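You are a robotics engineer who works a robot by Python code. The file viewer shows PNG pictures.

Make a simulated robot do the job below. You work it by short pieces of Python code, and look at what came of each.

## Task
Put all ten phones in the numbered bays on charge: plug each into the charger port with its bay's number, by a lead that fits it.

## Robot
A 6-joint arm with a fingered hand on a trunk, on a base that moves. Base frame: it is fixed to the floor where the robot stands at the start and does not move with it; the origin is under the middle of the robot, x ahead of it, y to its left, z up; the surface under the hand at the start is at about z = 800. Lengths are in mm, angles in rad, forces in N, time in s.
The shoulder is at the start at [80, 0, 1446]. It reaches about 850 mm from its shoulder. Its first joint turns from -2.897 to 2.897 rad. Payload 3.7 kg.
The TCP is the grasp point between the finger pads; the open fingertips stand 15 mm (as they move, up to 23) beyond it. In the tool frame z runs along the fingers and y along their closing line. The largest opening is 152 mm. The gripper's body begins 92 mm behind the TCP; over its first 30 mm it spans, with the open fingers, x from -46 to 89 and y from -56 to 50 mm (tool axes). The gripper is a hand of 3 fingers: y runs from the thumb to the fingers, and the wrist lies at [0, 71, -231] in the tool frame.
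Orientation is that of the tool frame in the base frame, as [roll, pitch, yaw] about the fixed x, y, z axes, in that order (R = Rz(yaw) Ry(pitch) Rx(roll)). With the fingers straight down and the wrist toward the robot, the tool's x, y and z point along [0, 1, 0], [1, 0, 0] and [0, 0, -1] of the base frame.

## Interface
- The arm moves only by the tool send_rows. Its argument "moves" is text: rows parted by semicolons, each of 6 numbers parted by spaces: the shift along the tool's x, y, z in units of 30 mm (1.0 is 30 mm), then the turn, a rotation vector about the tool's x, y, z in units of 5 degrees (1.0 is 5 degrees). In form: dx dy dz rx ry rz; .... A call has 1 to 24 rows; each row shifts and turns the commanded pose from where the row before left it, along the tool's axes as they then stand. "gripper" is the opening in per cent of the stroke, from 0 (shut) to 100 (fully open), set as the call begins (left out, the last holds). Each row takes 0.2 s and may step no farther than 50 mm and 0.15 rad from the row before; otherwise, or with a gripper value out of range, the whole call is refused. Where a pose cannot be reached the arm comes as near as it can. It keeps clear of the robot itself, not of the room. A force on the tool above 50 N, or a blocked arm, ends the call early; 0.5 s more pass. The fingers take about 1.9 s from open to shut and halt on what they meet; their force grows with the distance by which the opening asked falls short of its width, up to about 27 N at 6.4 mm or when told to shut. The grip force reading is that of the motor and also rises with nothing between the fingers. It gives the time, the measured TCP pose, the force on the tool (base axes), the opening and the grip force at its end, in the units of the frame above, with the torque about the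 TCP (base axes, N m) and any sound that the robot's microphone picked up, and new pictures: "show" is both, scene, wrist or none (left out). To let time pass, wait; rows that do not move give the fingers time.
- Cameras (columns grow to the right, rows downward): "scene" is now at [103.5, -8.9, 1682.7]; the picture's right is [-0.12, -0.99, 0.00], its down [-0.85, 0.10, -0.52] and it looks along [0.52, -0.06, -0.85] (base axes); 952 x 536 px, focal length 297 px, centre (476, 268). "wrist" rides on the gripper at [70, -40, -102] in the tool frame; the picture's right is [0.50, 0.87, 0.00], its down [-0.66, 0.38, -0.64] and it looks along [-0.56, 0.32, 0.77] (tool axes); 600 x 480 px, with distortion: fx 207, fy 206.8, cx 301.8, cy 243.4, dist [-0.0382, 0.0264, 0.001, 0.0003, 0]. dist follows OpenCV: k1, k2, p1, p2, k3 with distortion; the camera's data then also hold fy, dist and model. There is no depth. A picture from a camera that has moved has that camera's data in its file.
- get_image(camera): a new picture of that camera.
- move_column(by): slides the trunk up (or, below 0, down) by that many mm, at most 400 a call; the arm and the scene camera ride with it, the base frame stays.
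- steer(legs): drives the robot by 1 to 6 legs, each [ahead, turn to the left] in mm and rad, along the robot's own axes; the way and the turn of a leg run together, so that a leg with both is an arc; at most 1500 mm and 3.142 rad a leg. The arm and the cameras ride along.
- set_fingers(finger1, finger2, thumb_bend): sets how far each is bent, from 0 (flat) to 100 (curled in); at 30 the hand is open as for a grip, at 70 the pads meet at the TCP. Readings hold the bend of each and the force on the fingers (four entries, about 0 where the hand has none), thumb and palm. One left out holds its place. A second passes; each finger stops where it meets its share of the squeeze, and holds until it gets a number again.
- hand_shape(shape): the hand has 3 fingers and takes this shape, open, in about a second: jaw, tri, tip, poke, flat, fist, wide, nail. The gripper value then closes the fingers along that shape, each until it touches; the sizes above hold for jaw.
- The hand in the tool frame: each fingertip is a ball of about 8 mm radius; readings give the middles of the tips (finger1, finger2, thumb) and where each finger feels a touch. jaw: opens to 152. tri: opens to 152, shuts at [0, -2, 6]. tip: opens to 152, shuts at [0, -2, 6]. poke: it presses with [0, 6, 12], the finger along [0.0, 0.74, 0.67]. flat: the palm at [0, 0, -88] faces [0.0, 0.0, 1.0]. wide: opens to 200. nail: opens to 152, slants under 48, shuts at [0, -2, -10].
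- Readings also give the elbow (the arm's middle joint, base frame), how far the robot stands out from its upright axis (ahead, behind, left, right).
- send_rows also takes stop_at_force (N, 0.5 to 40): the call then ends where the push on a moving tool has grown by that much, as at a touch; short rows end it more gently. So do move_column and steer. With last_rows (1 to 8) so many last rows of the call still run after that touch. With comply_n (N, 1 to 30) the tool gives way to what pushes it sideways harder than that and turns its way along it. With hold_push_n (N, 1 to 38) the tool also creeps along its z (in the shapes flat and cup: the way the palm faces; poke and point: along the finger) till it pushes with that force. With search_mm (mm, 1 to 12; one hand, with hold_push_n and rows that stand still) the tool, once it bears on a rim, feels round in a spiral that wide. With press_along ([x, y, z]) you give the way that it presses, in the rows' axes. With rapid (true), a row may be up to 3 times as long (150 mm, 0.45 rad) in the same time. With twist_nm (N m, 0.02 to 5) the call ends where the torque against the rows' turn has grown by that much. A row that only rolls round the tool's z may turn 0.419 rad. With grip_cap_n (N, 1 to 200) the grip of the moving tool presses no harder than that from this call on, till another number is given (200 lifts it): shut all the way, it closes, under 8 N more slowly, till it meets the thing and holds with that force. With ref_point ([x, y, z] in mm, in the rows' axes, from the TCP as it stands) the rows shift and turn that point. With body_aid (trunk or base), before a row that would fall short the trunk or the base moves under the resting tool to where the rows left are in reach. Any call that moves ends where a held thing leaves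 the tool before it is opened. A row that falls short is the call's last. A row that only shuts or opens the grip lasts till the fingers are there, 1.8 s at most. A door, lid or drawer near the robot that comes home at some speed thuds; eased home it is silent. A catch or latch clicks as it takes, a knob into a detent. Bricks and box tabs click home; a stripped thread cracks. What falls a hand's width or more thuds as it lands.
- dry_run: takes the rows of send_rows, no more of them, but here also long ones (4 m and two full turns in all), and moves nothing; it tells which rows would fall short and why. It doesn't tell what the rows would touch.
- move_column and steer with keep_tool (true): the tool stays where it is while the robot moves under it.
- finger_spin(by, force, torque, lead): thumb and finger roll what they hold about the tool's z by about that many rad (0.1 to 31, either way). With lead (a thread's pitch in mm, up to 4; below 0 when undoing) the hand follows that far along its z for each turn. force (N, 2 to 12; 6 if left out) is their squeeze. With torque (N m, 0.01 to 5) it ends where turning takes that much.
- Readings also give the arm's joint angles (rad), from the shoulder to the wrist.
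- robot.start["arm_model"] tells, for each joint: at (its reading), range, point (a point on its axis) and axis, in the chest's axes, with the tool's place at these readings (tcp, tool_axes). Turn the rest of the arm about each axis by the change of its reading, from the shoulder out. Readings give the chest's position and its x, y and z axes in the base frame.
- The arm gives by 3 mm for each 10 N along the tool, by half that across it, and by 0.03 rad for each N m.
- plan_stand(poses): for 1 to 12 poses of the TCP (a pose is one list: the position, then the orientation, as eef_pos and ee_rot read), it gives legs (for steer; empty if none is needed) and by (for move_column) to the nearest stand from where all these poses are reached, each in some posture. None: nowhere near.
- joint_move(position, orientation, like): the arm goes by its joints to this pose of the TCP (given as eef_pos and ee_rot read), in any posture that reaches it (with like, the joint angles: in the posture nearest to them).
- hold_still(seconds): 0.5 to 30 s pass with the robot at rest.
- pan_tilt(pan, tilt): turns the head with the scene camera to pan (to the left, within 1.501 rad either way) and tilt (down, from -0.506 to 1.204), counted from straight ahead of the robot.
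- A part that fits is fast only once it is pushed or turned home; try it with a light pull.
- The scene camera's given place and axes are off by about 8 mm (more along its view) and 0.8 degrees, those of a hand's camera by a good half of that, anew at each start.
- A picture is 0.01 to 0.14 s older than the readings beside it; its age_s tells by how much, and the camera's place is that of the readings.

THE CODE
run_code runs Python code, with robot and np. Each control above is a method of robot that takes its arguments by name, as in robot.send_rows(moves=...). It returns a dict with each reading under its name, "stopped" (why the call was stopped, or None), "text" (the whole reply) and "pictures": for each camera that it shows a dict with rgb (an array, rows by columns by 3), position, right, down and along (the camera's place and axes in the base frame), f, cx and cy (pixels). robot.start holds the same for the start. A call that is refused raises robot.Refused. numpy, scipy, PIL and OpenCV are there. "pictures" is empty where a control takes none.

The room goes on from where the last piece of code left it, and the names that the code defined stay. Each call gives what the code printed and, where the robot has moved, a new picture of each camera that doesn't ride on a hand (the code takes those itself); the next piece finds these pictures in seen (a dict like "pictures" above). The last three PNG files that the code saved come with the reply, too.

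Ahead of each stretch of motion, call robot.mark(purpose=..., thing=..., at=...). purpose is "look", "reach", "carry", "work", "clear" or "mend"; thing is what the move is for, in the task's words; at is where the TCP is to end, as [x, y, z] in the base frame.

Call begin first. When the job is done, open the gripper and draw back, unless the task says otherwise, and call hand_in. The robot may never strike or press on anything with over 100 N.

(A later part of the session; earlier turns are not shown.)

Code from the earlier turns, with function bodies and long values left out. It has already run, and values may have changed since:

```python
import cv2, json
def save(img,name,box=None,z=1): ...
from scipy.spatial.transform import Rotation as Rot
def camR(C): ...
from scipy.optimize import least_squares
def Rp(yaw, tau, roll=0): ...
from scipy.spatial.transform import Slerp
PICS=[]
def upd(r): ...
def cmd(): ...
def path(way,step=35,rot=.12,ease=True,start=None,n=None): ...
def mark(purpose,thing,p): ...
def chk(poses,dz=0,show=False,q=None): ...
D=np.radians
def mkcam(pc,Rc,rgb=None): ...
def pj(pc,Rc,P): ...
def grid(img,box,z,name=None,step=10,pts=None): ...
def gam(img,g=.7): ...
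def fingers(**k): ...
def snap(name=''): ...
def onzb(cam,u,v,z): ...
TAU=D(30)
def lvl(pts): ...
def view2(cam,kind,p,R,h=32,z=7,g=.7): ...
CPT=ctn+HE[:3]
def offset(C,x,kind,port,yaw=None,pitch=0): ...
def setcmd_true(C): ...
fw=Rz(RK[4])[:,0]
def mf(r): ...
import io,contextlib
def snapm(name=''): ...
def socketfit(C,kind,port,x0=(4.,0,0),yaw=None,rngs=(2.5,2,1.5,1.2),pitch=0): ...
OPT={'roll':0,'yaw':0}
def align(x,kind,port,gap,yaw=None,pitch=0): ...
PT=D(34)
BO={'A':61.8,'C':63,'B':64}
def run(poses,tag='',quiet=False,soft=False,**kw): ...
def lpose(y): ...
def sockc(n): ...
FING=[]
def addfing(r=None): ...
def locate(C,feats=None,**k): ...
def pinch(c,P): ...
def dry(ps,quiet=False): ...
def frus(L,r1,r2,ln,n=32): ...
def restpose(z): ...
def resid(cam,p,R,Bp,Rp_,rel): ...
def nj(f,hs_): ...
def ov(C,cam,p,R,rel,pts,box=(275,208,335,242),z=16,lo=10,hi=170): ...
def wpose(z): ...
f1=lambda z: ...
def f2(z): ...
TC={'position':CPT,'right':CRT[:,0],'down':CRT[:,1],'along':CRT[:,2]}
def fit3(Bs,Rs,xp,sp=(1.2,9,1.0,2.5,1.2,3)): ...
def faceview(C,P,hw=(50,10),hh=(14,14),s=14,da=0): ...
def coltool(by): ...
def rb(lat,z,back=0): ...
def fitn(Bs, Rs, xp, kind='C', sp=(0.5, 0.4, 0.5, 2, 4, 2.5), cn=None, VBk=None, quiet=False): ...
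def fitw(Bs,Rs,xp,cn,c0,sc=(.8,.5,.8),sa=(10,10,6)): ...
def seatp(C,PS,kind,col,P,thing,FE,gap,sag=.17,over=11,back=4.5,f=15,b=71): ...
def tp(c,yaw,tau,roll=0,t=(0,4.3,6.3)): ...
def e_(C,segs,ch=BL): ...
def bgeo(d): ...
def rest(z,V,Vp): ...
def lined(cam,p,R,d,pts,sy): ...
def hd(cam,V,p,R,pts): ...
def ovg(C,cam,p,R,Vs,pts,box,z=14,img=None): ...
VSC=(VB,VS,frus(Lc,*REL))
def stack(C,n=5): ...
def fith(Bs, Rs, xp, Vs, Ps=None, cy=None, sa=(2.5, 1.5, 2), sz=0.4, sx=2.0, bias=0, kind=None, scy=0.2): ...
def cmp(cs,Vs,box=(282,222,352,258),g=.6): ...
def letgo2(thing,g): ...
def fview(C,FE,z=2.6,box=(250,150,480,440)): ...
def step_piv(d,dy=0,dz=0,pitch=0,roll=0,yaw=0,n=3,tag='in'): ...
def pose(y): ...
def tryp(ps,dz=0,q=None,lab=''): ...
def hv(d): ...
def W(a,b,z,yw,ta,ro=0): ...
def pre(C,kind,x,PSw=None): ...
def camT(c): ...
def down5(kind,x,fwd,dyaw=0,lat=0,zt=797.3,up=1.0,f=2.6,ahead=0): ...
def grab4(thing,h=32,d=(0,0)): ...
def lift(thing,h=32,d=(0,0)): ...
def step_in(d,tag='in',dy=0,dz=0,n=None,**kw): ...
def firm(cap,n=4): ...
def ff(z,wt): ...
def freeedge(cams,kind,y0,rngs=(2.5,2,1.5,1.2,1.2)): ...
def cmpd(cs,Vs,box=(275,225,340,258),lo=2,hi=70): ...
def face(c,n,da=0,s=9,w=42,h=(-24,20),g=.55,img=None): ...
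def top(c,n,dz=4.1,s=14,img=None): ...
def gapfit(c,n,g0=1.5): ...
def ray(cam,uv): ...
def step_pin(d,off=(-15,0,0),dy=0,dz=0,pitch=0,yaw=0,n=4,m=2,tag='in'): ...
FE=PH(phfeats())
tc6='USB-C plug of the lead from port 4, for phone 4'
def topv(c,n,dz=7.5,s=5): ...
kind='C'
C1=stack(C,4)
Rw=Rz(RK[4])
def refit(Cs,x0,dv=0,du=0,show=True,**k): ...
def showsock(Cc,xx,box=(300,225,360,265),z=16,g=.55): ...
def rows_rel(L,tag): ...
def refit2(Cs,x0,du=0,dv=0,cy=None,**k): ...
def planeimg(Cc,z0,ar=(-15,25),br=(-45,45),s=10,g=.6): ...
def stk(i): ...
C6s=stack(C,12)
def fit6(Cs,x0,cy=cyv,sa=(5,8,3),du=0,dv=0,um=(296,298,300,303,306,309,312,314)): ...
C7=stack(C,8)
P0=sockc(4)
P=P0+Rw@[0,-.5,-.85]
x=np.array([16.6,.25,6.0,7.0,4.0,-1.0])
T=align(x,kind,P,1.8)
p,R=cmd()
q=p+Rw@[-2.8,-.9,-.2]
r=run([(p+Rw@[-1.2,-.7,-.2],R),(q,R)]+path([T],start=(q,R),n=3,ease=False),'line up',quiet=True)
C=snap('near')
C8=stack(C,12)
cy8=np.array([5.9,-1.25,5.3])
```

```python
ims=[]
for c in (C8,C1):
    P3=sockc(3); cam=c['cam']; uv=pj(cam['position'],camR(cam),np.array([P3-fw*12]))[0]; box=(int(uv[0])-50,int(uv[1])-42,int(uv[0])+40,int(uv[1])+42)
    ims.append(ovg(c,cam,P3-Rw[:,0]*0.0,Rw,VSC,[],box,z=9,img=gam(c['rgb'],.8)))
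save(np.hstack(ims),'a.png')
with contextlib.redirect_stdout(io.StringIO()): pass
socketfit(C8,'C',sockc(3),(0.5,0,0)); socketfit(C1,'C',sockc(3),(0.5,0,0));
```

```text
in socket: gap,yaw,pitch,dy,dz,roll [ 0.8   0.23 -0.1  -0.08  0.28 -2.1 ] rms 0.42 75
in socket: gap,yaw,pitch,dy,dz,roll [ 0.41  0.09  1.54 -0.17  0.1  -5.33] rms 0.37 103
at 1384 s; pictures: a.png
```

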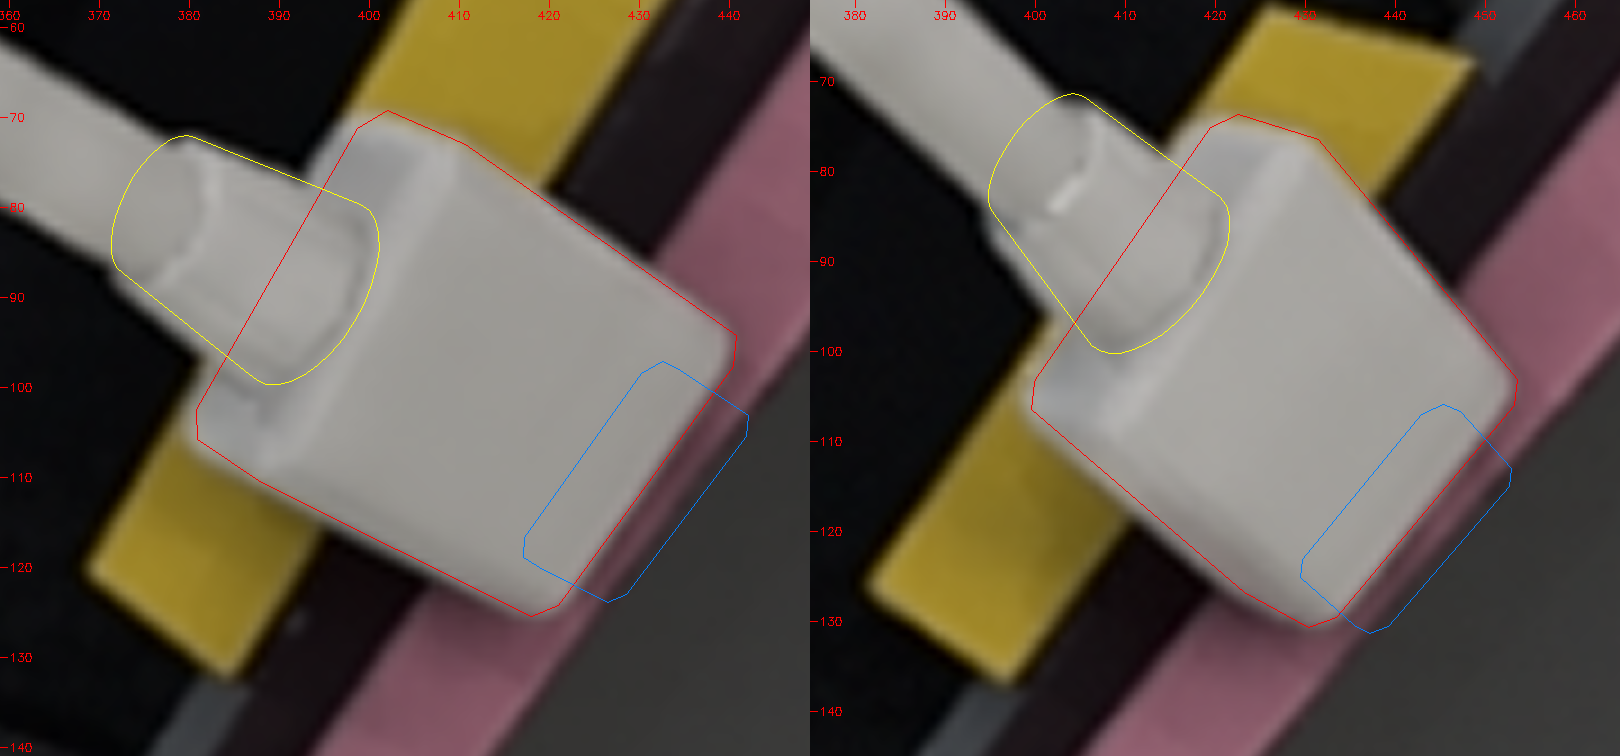

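```python
P=P0+Rw@[0,-.35,-.9]; x=np.array([16.96,.22,6.6,7.5,7.7,.5]); OPT.update(pitch=-1,yaw=-1.1,roll=0)
setcmd_true(C); T=align(x,kind,P,1.1); p,R=cmd(); print(Rw.T@(T[0]-p),np.degrees(Rot.from_matrix(Rw.T@T[1]@R.T@Rw).as_rotvec()),chk([T,align(x,kind,P,-6)])[:2])
mark('mend',tc6,T[0]); r=run(path([T],n=3,ease=False),'line up',quiet=True); addfing(r)
C=snap('near'); locate(C,FE); offset(C,x,kind,P); print(mf(r),lvl(r['touch'][:2])); C9=stack(C,8); cmp((C8,C9),VSC,box=(276,220,346,256))
```

```text
[ 0.31 -2.3  -0.11] [-0.64  3.2   0.03] (np.float64(0.135), np.float64(0.0))
locate2 [ 0.27  0.03 -0.51  0.01  0.02 -0.01] sd [0.12 0.07 0.14] med 0.3 [('L3', 25), ('L4', 11), ('L8', 24), ('L9', 12), ('D5', 20), ('D6', 33), ('D7', 15), ('D8', 17), ('D9', 10), ('D10', 5)]
tip-port (fwd,left,up) [-0.46 -0.44 -0.72] angle (roll,-pitch,yaw) [-0.18  0.85 -1.16]
Traceback (most recent call last):
  File "code798", line 4, in <module>
    C=snap('near'); locate(C,FE); offset(C,x,kind,P); print(mf(r),lvl(r['touch'][:2])); C9=stack(C,8); cmp((C8,C9),VSC,box=(276,220,346,256))
                                                                      ~^^^^^^^^^
KeyError: 'touch'
at 1385 s; pictures: scene
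```

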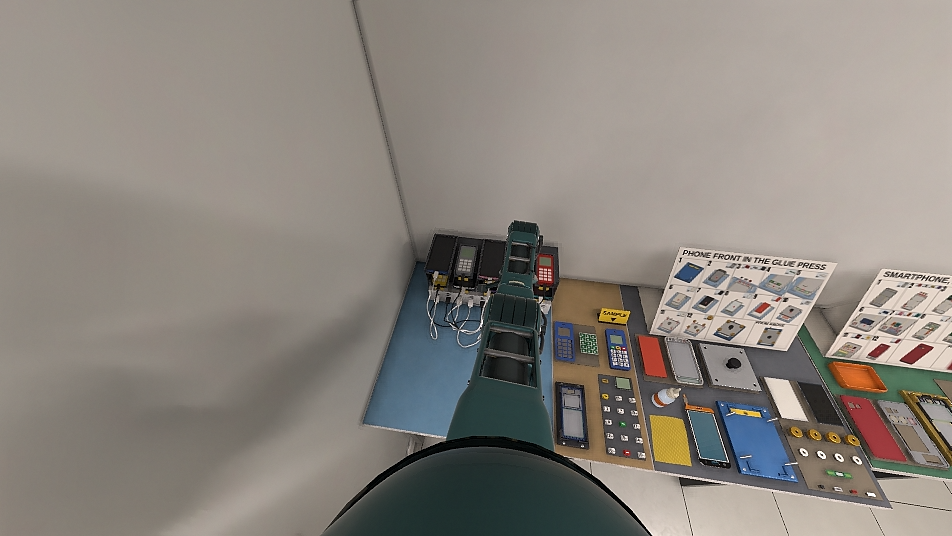

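```python
print(r['text'][:1500])
C=snap('lost'); locate(C,FE); save(gam(C['rgb'],.8),'a.png',z=2)
S=robot.get_image(camera='scene')['pictures']['scene']; save(S['rgb'][215:395,400:580],'b.png',z=6)
```

```text
t: 1384.8
eef_pos: [717.1, -359.8, 972.0]
ee_rot: [2.763, 0.033, 0.499]
contact_force: [0.5, 0.6, -0.6]
torque: [-0.01, 0.0, -0.03]
gripper_width: 22.7
finger_force: 0.0
shape: fingers
bend: [77.0, 76.0, 100.0]
finger forces: [0.1, 0.0, 0.0, 0.0, 0.1, 0.0]
fingertips: [[5.3, 2.6, -13.9], [-8.5, 3.8, -12.8], [-0.1, 30.1, -40.2]]
joint angles: [0.093, 0.822, 0.0, 0.66, -0.003, -1.803, 0.091]
elbow: [572.0, -125.1, 1269.3]
joints allow a turn about the tool's z of: [2.967, -3.142]
trunk travel left (down, up): [-836.0, 4.0]
robot x, y, heading: [368.5, 167.3, -0.893]
stands out: [662.0, 268.0, 304.0, 304.0]
chest position: [373.6, 167.4, 1476.4]
chest axes: [[0.6249, -0.7807, -0.0003], [0.7807, 0.6249, 0.0], [0.0001, -0.0002, 1.0]]
head pan, tilt: [0.098, 0.902]
locate2 [ 0.2  -0.06 -0.54  0.01  0.03 -0.01] sd [0.12 0.07 0.14] med 0.32 [('L3', 24), ('L4', 11), ('L8', 24), ('L9', 12), ('D5', 21), ('D6', 33), ('D7', 16), ('D8', 18), ('D9', 10), ('D10', 5)]
at 1385 s; pictures: a.png, b.png
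```

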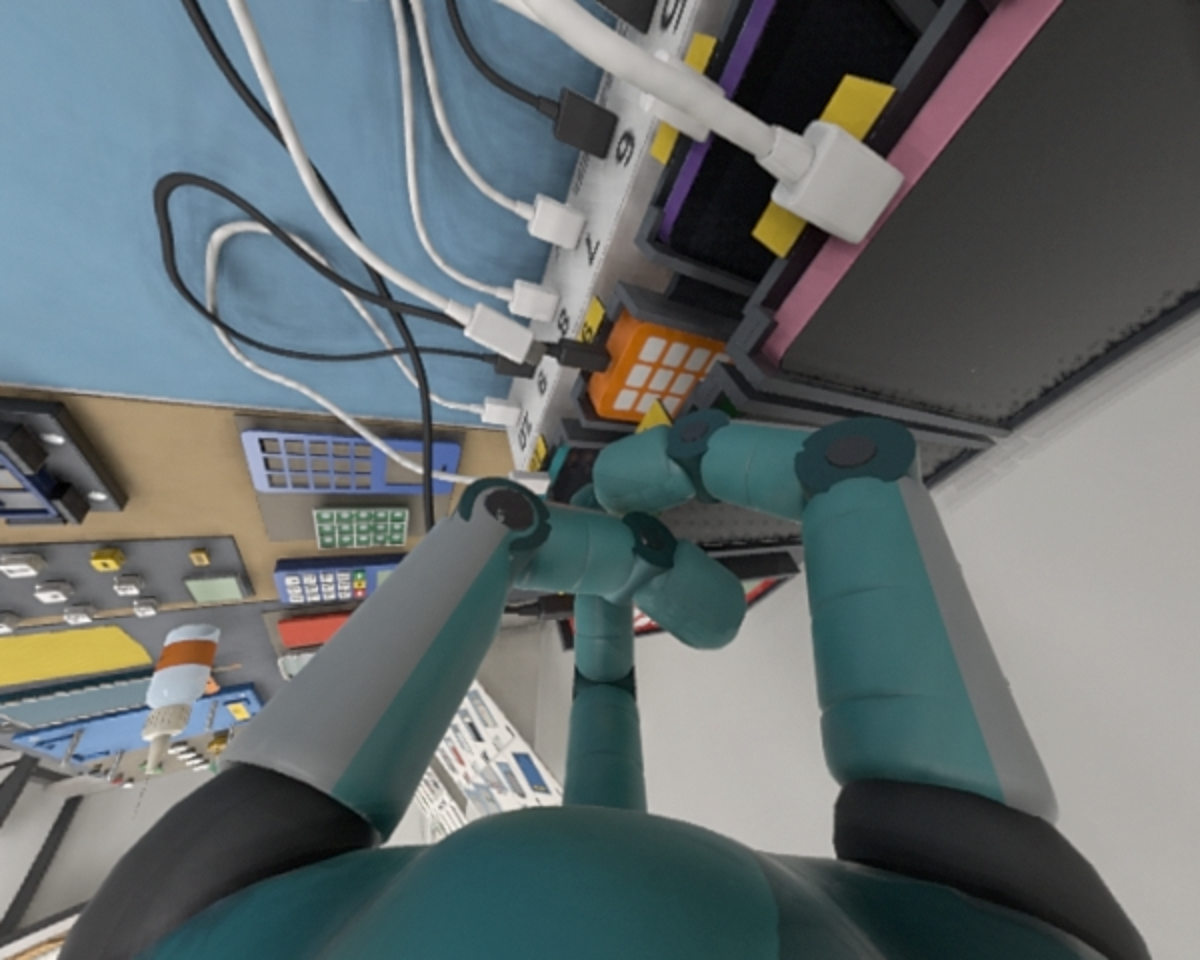

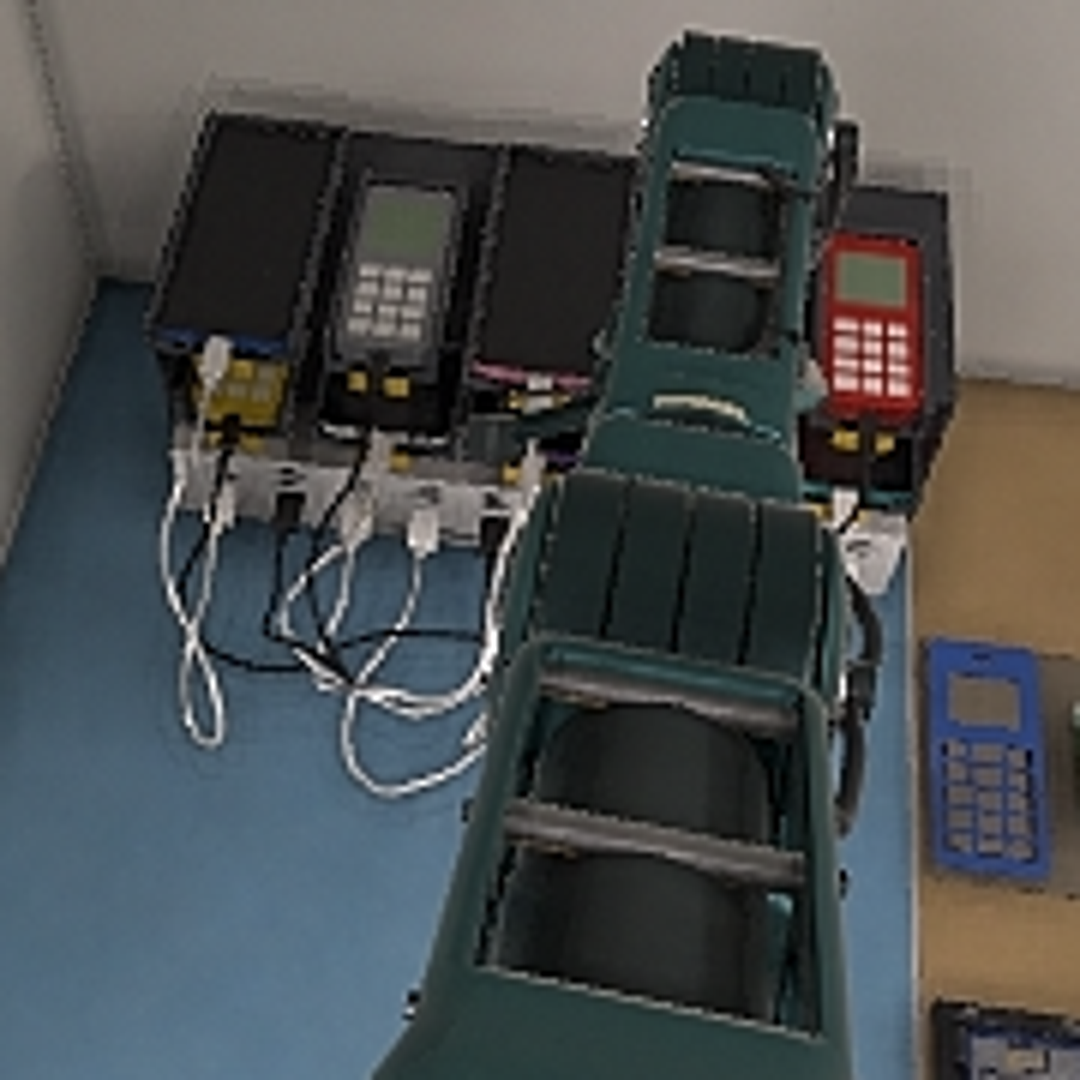

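```python
C0=C; r=upd(robot.hold_still(seconds=1.0)); C=snapm('lost2'); locate(C,FE,quiet=True); Cs=stack(C,6)
save(np.hstack([grid(gam(c['rgb'],.8),(190,120,310,215),7) for c in(C0,Cs)]),'a.png')
```

```text
noise 1.421032368116121
at 1386 s; pictures: scene, a.png
```

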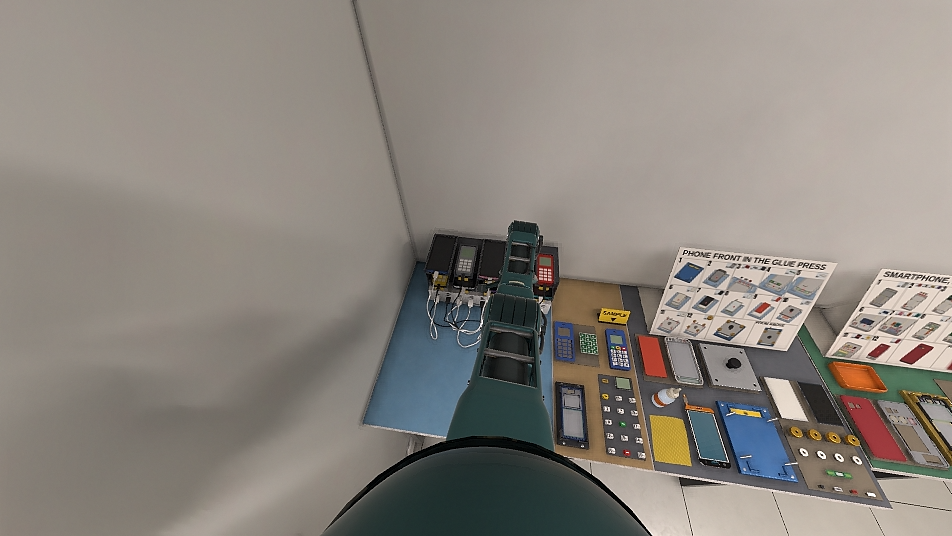

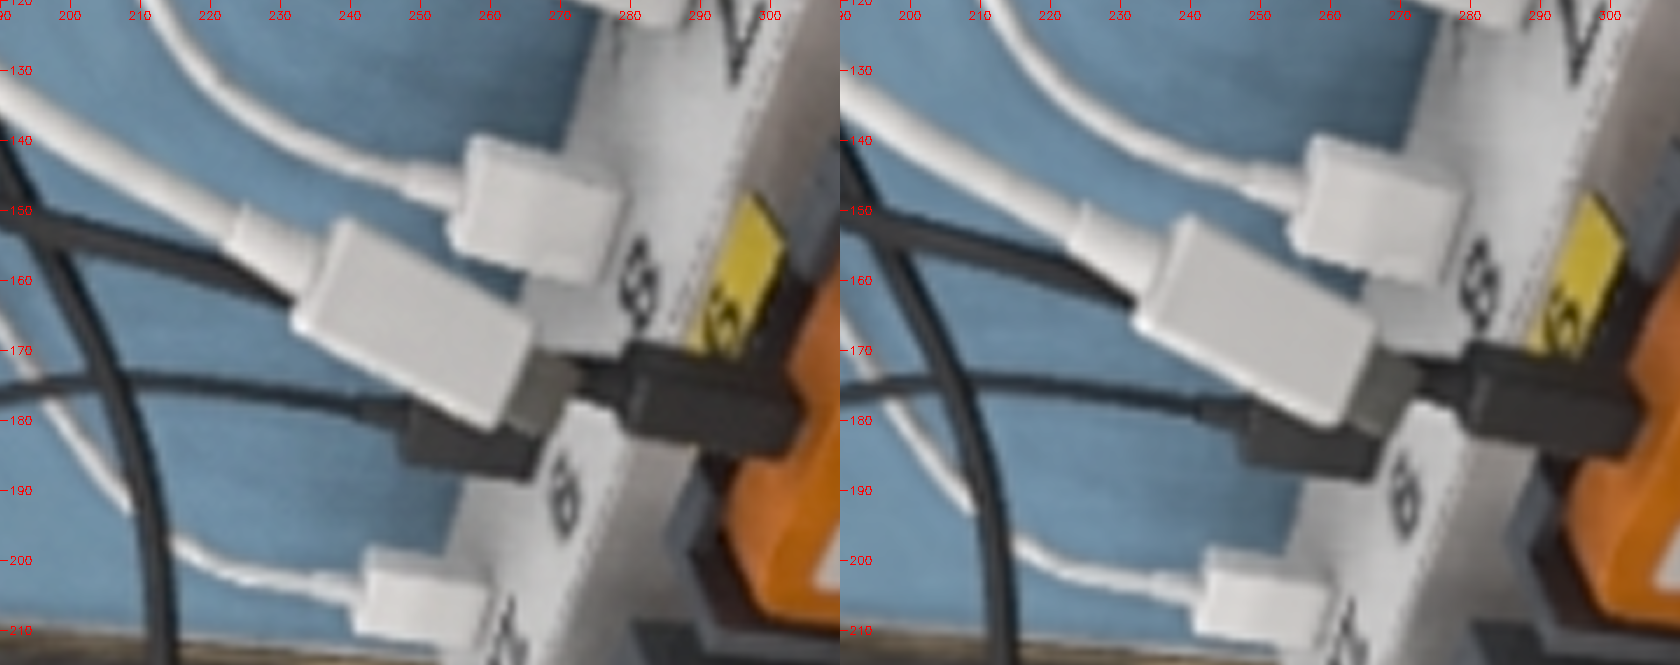

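```python
cam=mkcam(C['cam']['position'],camR(C['cam']),Cs['rgb'].astype(np.uint8)); print(cam['position'],C['T'][0])
# hand-picked corners of the top face: back-left, front-left, front-right, back-right; nose corners
uv=np.array([[240,151.5],[265.5,165.5],[260,181],[232.3,166],[272.5,173.5],[267,182]])
Lm,Wm,Hm=21.9,11.7,6.4
X=np.array([[-Lm+.3,Wm/2-.4,Hm/2-1.5],[-.3,Wm/2-.4,Hm/2-1.5],[-.3,-Wm/2+.3,Hm/2-.3],[-Lm+.3,-Wm/2+.3,Hm/2-.3],[6.3,4,.5],[6.3,-4,1.2]])
out=[]
for z0 in(905,920,940):
  for ro in(-50,-25,0,25):
    for pi in(-20,10):
        p0=onzb(cam,262,174,z0)
        f=lambda y:(pj(cam['position'],camR(cam),X@lpose(y)[1].T+y[:3])-uv).ravel()
        so=least_squares(f,np.r_[p0,-20,pi,ro]); y,sd,sc,PS=freeedge([cam],'C',so.x); out.append((sc[0],y,sd,so.cost))
out.sort(key=lambda t:-t[0])
for s,y,sd,c in out[:6]+out[-3:]: print(s,y.round(1),sd.round(1),round(c,1))
yh=out[0][1]; save(view2(cam,'C',*lpose(yh),h=35,z=12),'a.png'); print(sockc(9))
```

```text
[ 663.51  426.18 1049.12] [722.62 347.97 971.19]
Traceback (most recent call last):
  File "code801", line 10, in <module>
    p0=onzb(cam,262,174,z0)
  File "code36", line 4, in onzb
    rr=ray(cam,u,v); p=cam['position']; return p+rr*(z-p[2])/rr[2]
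TypeError: ray() takes 2 positional arguments but 3 were given
at 1386 s; pictures: none, as the robot has not moved
```

```python
KW=np.array([[207,0,301.8],[0,206.8,243.4],[0,0,1.]]); DW=np.array([-0.0382,0.0264,0.001,0.0003,0])
def unp(cam,u,v,z):
    so=least_squares(lambda q:pj(cam['position'],camR(cam),np.array([[q[0],q[1],z]]))[0]-[u,v],cam['position'][:2]+[30,-60]); return np.r_[so.x,z]
out=[]
for z0 in(905,920,940):
  for ro in(-50,-25,0,25):
    for pi in(-20,10):
        p0=unp(cam,262,174,z0)
        f=lambda y:(pj(cam['position'],camR(cam),X@lpose(y)[1].T+y[:3])-uv).ravel()
        so=least_squares(f,np.r_[p0,-20,pi,ro]); y,sd,sc,PS=freeedge([cam],'C',so.x); out.append((sc[0],y,sd,so.cost))
out.sort(key=lambda t:-t[0])
for s,y,sd,c in out[:6]+out[-3:]: print(s,y.round(1),sd.round(1),round(c,1))
yh=out[0][1]; save(view2(cam,'C',*lpose(yh),h=35,z=12),'a.png'); print(sockc(9))
```

```text
79.5 [709.6 349.8 918.2 -12.8  14.5 -28.3] [0.3 0.5 0.8 0.9 2.  2.1] 2.1
79.5 [709.6 349.8 918.2 -12.8  14.5 -28.3] [0.3 0.5 0.8 0.9 2.  2.1] 2.1
79.5 [709.6 349.8 918.2 -12.8  14.5 -28.3] [0.3 0.5 0.8 0.9 2.  2.1] 2.1
79.5 [709.6 349.8 918.2 -12.8  14.5 -28.3] [0.3 0.5 0.8 0.9 2.  2.1] 2.1
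79.5 [709.6 349.8 918.2 -12.8  14.5 -28.3] [0.3 0.5 0.8 0.9 2.  2.1] 2.1
79.5 [709.6 349.8 918.2 -12.8  14.5 -28.3] [0.3 0.5 0.8 0.9 2.  2.1] 2.1
79.5 [709.6 349.8 918.2 -12.8  14.5 -28.3] [0.3 0.5 0.8 0.9 2.  2.1] 2.1
79.5 [709.6 349.8 918.2 -12.8  14.5 -28.3] [0.3 0.5 0.8 0.9 2.  2.1] 2.1
79.5 [709.6 349.8 918.2 -12.8  14.5 -28.3] [0.3 0.5 0.8 0.9 2.  2.1] 2.1
[747.21 346.08 909.7 ]
at 1386 s; pictures: a.png
```

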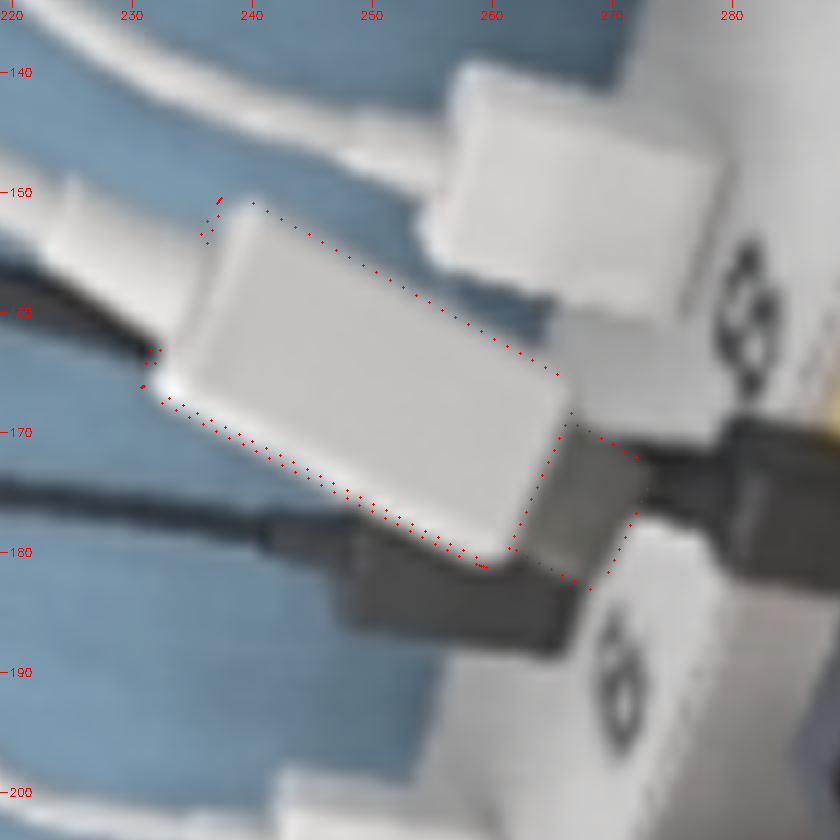

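```python
def tx0(u,v,x0=0):
    so=least_squares(lambda q:pj(TC['position'],camR(TC),np.array([[x0,q[0],q[1]]]))[0]-[u,v],[-20,-30]); return np.r_[x0,so.x]
for nm,(u,v) in dict(kn=(253,255),kn2=(325,272),base=(150,400)).items(): print(nm,tx0(u,v,9).round(1))
print(np.degrees(TAU),np.degrees(PT),CPT,BO)
for i in(360,361,362,366,367,368): c=PICS[i]; print(i,c['r']['fingertips'][:2],c['r']['touch'][:2],np.degrees(np.arccos(-c['T'][1][2,2])).round(1))
def ggrip(y,trel,back=13.5,up=0.,ro=None):
    p,Rq=lpose(y); Rh=lpose(np.r_[y[:5],y[5] if ro is None else ro])[1]; R=Rh@Rp(0,D(trel)); return p-Rq[:,0]*back+Rq[:,2]*up-R@np.array([0,7.33,7.3]),R
for trel in(24,30,36):
    G=ggrip(yh,trel,ro=-24); Hh=(G[0]+[-8,6,32],G[1]); print(trel,G[0].round(1),chk(path([Hh])+[G])[:2],'cam',(G[0]+G[1]@CPT).round(0),'thumb',(G[0]+G[1]@tx0(253,255,9)*[0,1,1][1]).round(0))
```

```text
kn [  9.  -25.4 -43.5]
kn2 [  9.    8.2 -37. ]
base [  9.  -37.4 -90. ]
29.999999999999996 34.0 [  65.31  -36.24 -100.53] {'A': 62.7, 'C': 63, 'B': 64}
360 [[8.8, 4.6, 6.8], [-9.6, 5.1, 6.3]] [[2.5, 5.8, 6.6], [-4.3, 4.5, 6.1]] 86.6
361 [[8.8, 4.6, 6.8], [-9.6, 5.1, 6.3]] [[3.1, 4.5, 5.8], [-3.9, 4.8, 6.0]] 86.5
362 [[9.0, 4.2, 6.3], [-9.6, 5.1, 6.3]] [[2.6, 4.3, 6.0], [-4.3, 5.8, 5.5]] 86.6
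366 [[9.0, 4.2, 6.3], [-9.6, 5.1, 6.3]] [[3.2, 4.9, 7.0], [-3.6, 4.8, 6.2]] 86.9
367 [[9.0, 4.2, 6.3], [-9.6, 5.1, 6.3]] [[2.9, 5.2, 6.0], [-4.6, 5.7, 6.1]] 86.8
368 [[9.0, 4.2, 6.3], [-9.6, 5.1, 6.3]] [[2.7, 4.4, 6.1], [-4.3, 5.2, 5.8]] 87.0
24 [687.3 356.5 915.7] (np.float64(0.161), np.float64(0.0)) cam [627. 464. 940.] thumb [647. 386. 928.]
30 [687.1 356.1 914.7] (np.float64(0.165), np.float64(0.0)) cam [621. 461. 930.] thumb [645. 384. 922.]
36 [687.  355.7 913.7] (np.float64(0.17), np.float64(0.0)) cam [615. 458. 919.] thumb [644. 382. 917.]
at 1386 s; pictures: none, as the robot has not moved
```

```python
Cv1=dict(Cs); Cv1['cam']=cam
G=ggrip(yh,24,ro=-17); Hh=(G[0]+[-7,6,33],G[1]); p,R=cmd(); ps=path([(p+[-18,2,-2],Slerp([0,1],Rot.from_matrix([R,G[1]]))(.35).as_matrix()),Hh],step=16,rot=.1); print(len(ps),chk(ps)[:2],Hh[0],(Hh[0]+Hh[1]@CPT).round(0)); assert dry(ps)
mark('mend',tc6,Hh[0]); r=run(ps,'hover'); r=fingers(finger1=62.5,finger2=62.5,thumb_bend=100); print(r['fingertips'])
C=snap('hover2'); locate(C,FE); Cs=stack(C,6); save(gam(Cs['rgb'],.8),'b.png',z=2)
cam2=mkcam(C['cam']['position'],camR(C['cam']),Cs['rgb'].astype(np.uint8)); save(view2(cam2,'C',*lpose(yh),h=40,z=11),'a.png')
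```

```text
6 (np.float64(0.124), np.float64(0.0)) [680.13 362.07 948.83] [616. 464. 983.]
dry: ok
hover t 1387.9 stop None p [681.1  360.57 946.3 ] err [ 0.96 -1.5  -2.53] rerr [-0.13 -0.42  0.32] F [-0.26  0.32 -0.1 ] ff [0.0, 0.0, 0.1, 0.0, 0.0, 0.0] zc 1476.4
fingers None [66.0, 66.0, 100.0] [(19.2, 2.7), (19.9, 2.9), (-30.5, -40.4)] [0.1, 0.0, 0.0, 0.1, 0.0, 0.1]
[[16.3, 10.1, 2.7], [-17.2, 10.0, 2.9], [0.3, 30.5, -40.4]]
locate2 [ 0.4  -0.38  1.06  0.07  0.    0.11] sd [0.13 0.08 0.08] med 0.34 [('L3', 36), ('L4', 14), ('L8', 28), ('L9', 18), ('L10', 21), ('D6', 31), ('D7', 33), ('D9', 31), ('D10', 10)]
noise 1.4865623606175535
at 1389 s; pictures: scene, b.png, a.png
```

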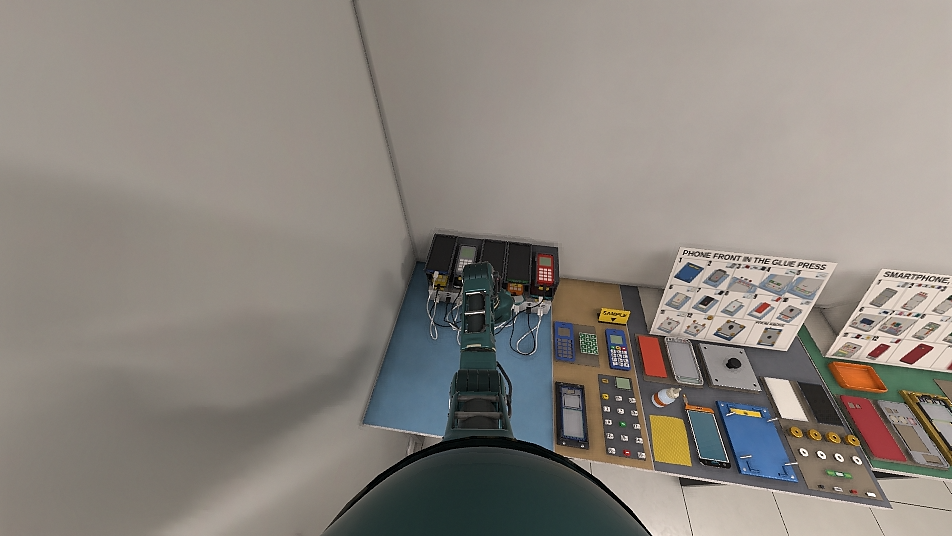

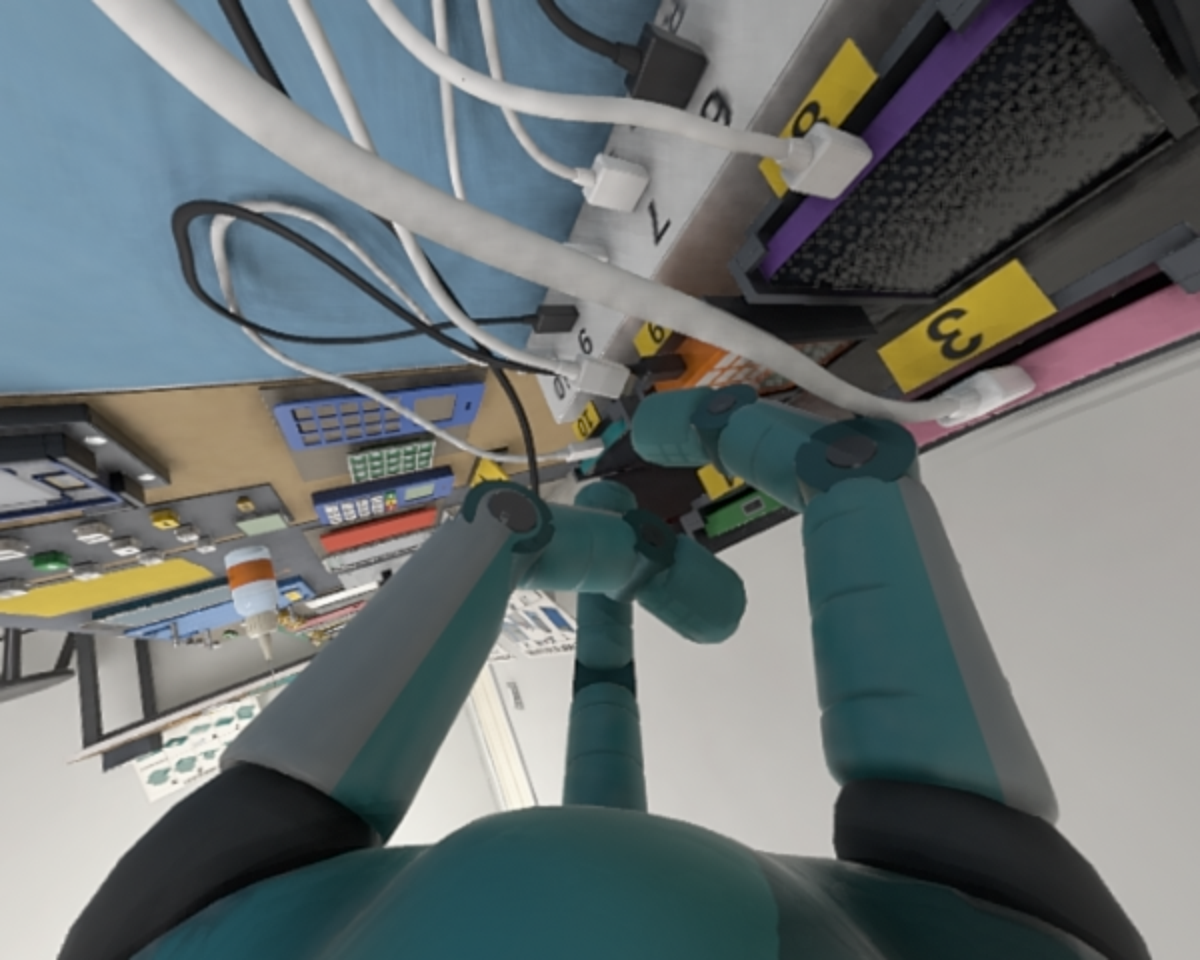

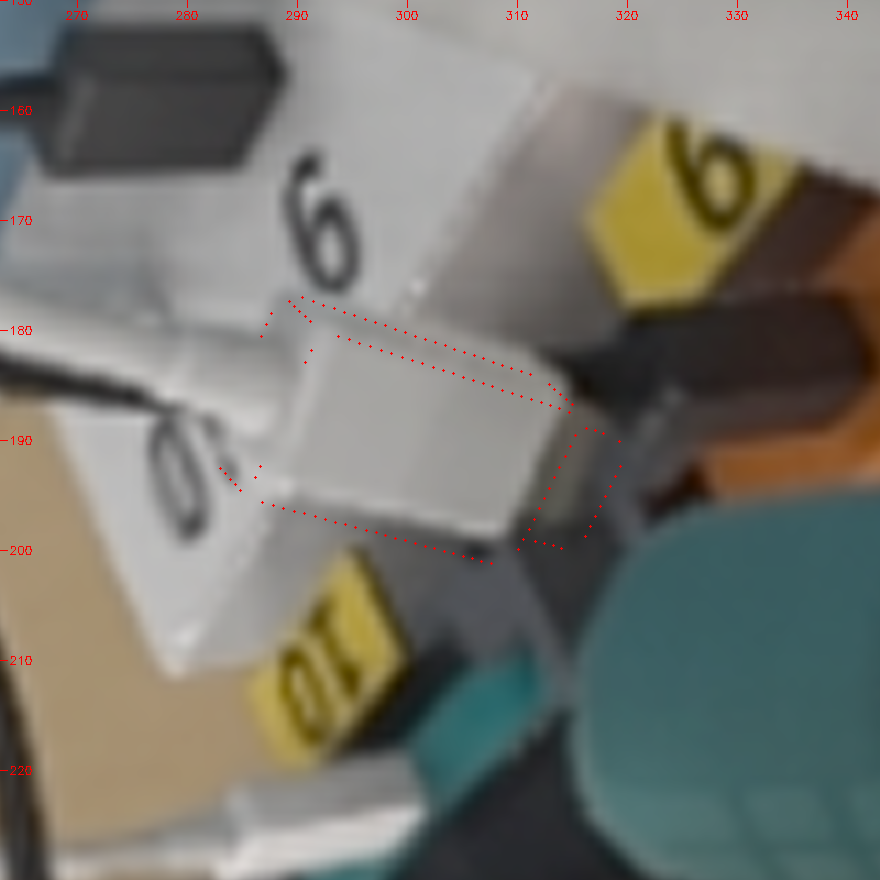

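```python
Cv2=dict(Cs); Cv2['cam']=cam2
best=[]
for d in(-2,0,2,4):
    v=(yh[:3]-cam['position']); v/=np.linalg.norm(v)
    for ro in(-35,-25,-15):
        y,sd,sc,PS=freeedge([cam,cam2],'C',np.r_[yh[:3]+v*d,yh[3],yh[4],ro]); best.append((sum(sc),y,sd,sc))
best.sort(key=lambda t:-t[0])
for b_ in best[:5]: print(b_[1].round(1),b_[2].round(1),b_[3])
yh=best[0][1]; save(np.hstack([view2(c_,'C',*lpose(yh),h=32,z=12) for c_ in(cam,cam2)]),'a.png')
# cords: two-view triangulation
def rayw(cam,u,v):
    n=cv2.undistortPoints(np.array([[[u,v]]],float),KW,DW)[0,0]; d=camR(cam)@np.r_[n,1.]; return d/np.linalg.norm(d)
print(pj(cam['position'],camR(cam),np.array([cam['position']+100*rayw(cam,250,150)])))
def tri2(c1,pts1,c2,pts2,rng=(15,260)):
    from scipy.spatial import cKDTree
    p2=np.array(pts2,float); d=np.linspace(0,len(p2)-1,len(p2)*40); tr=cKDTree(np.c_[np.interp(d,np.arange(len(p2)),p2[:,0]),np.interp(d,np.arange(len(p2)),p2[:,1])]); out=[]
    for u,v in pts1:
        s=np.arange(*rng,.25); X_=c1['position']+s[:,None]*rayw(c1,u,v); ok=(X_-c2['position'])@camR(c2)[:,2]>10; X_=X_[ok]; e=tr.query(pj(c2['position'],camR(c2),X_))[0]; i=e.argmin(); out.append(np.r_[X_[i],e[i],np.ptp(s[ok][e<e[i]+.7])])
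    return np.array(out)
save(grid(gam(Cv1['rgb'],.8),(60,0,420,280),4),'b.png'); save(grid(gam(Cv2['rgb'],.8),(40,0,400,280),4),'c.png')
```

```text
[710.5 348.9 915.7 -14.   11.4 -21.7] [0.1 0.1 0.1 0.5 0.7 0.9] [81.0, 78.8]
[710.7 348.4 915.2 -14.1  10.2 -24.7] [0.1 0.1 0.1 0.5 0.7 1.2] [63.2, 78.6]
[710.6 348.5 915.3 -13.8  10.8 -23.5] [0.1 0.1 0.1 0.5 0.7 1.3] [63.3, 78.5]
[710.6 348.5 915.3 -14.   10.5 -23.7] [0.1 0.1 0.1 0.5 0.7 1.3] [63.0, 78.8]
[710.7 348.4 915.2 -14.1  10.2 -24.7] [0.1 0.1 0.1 0.5 0.7 1.2] [63.1, 78.6]
[[250. 150.]]
at 1389 s; pictures: a.png, b.png, c.png
```

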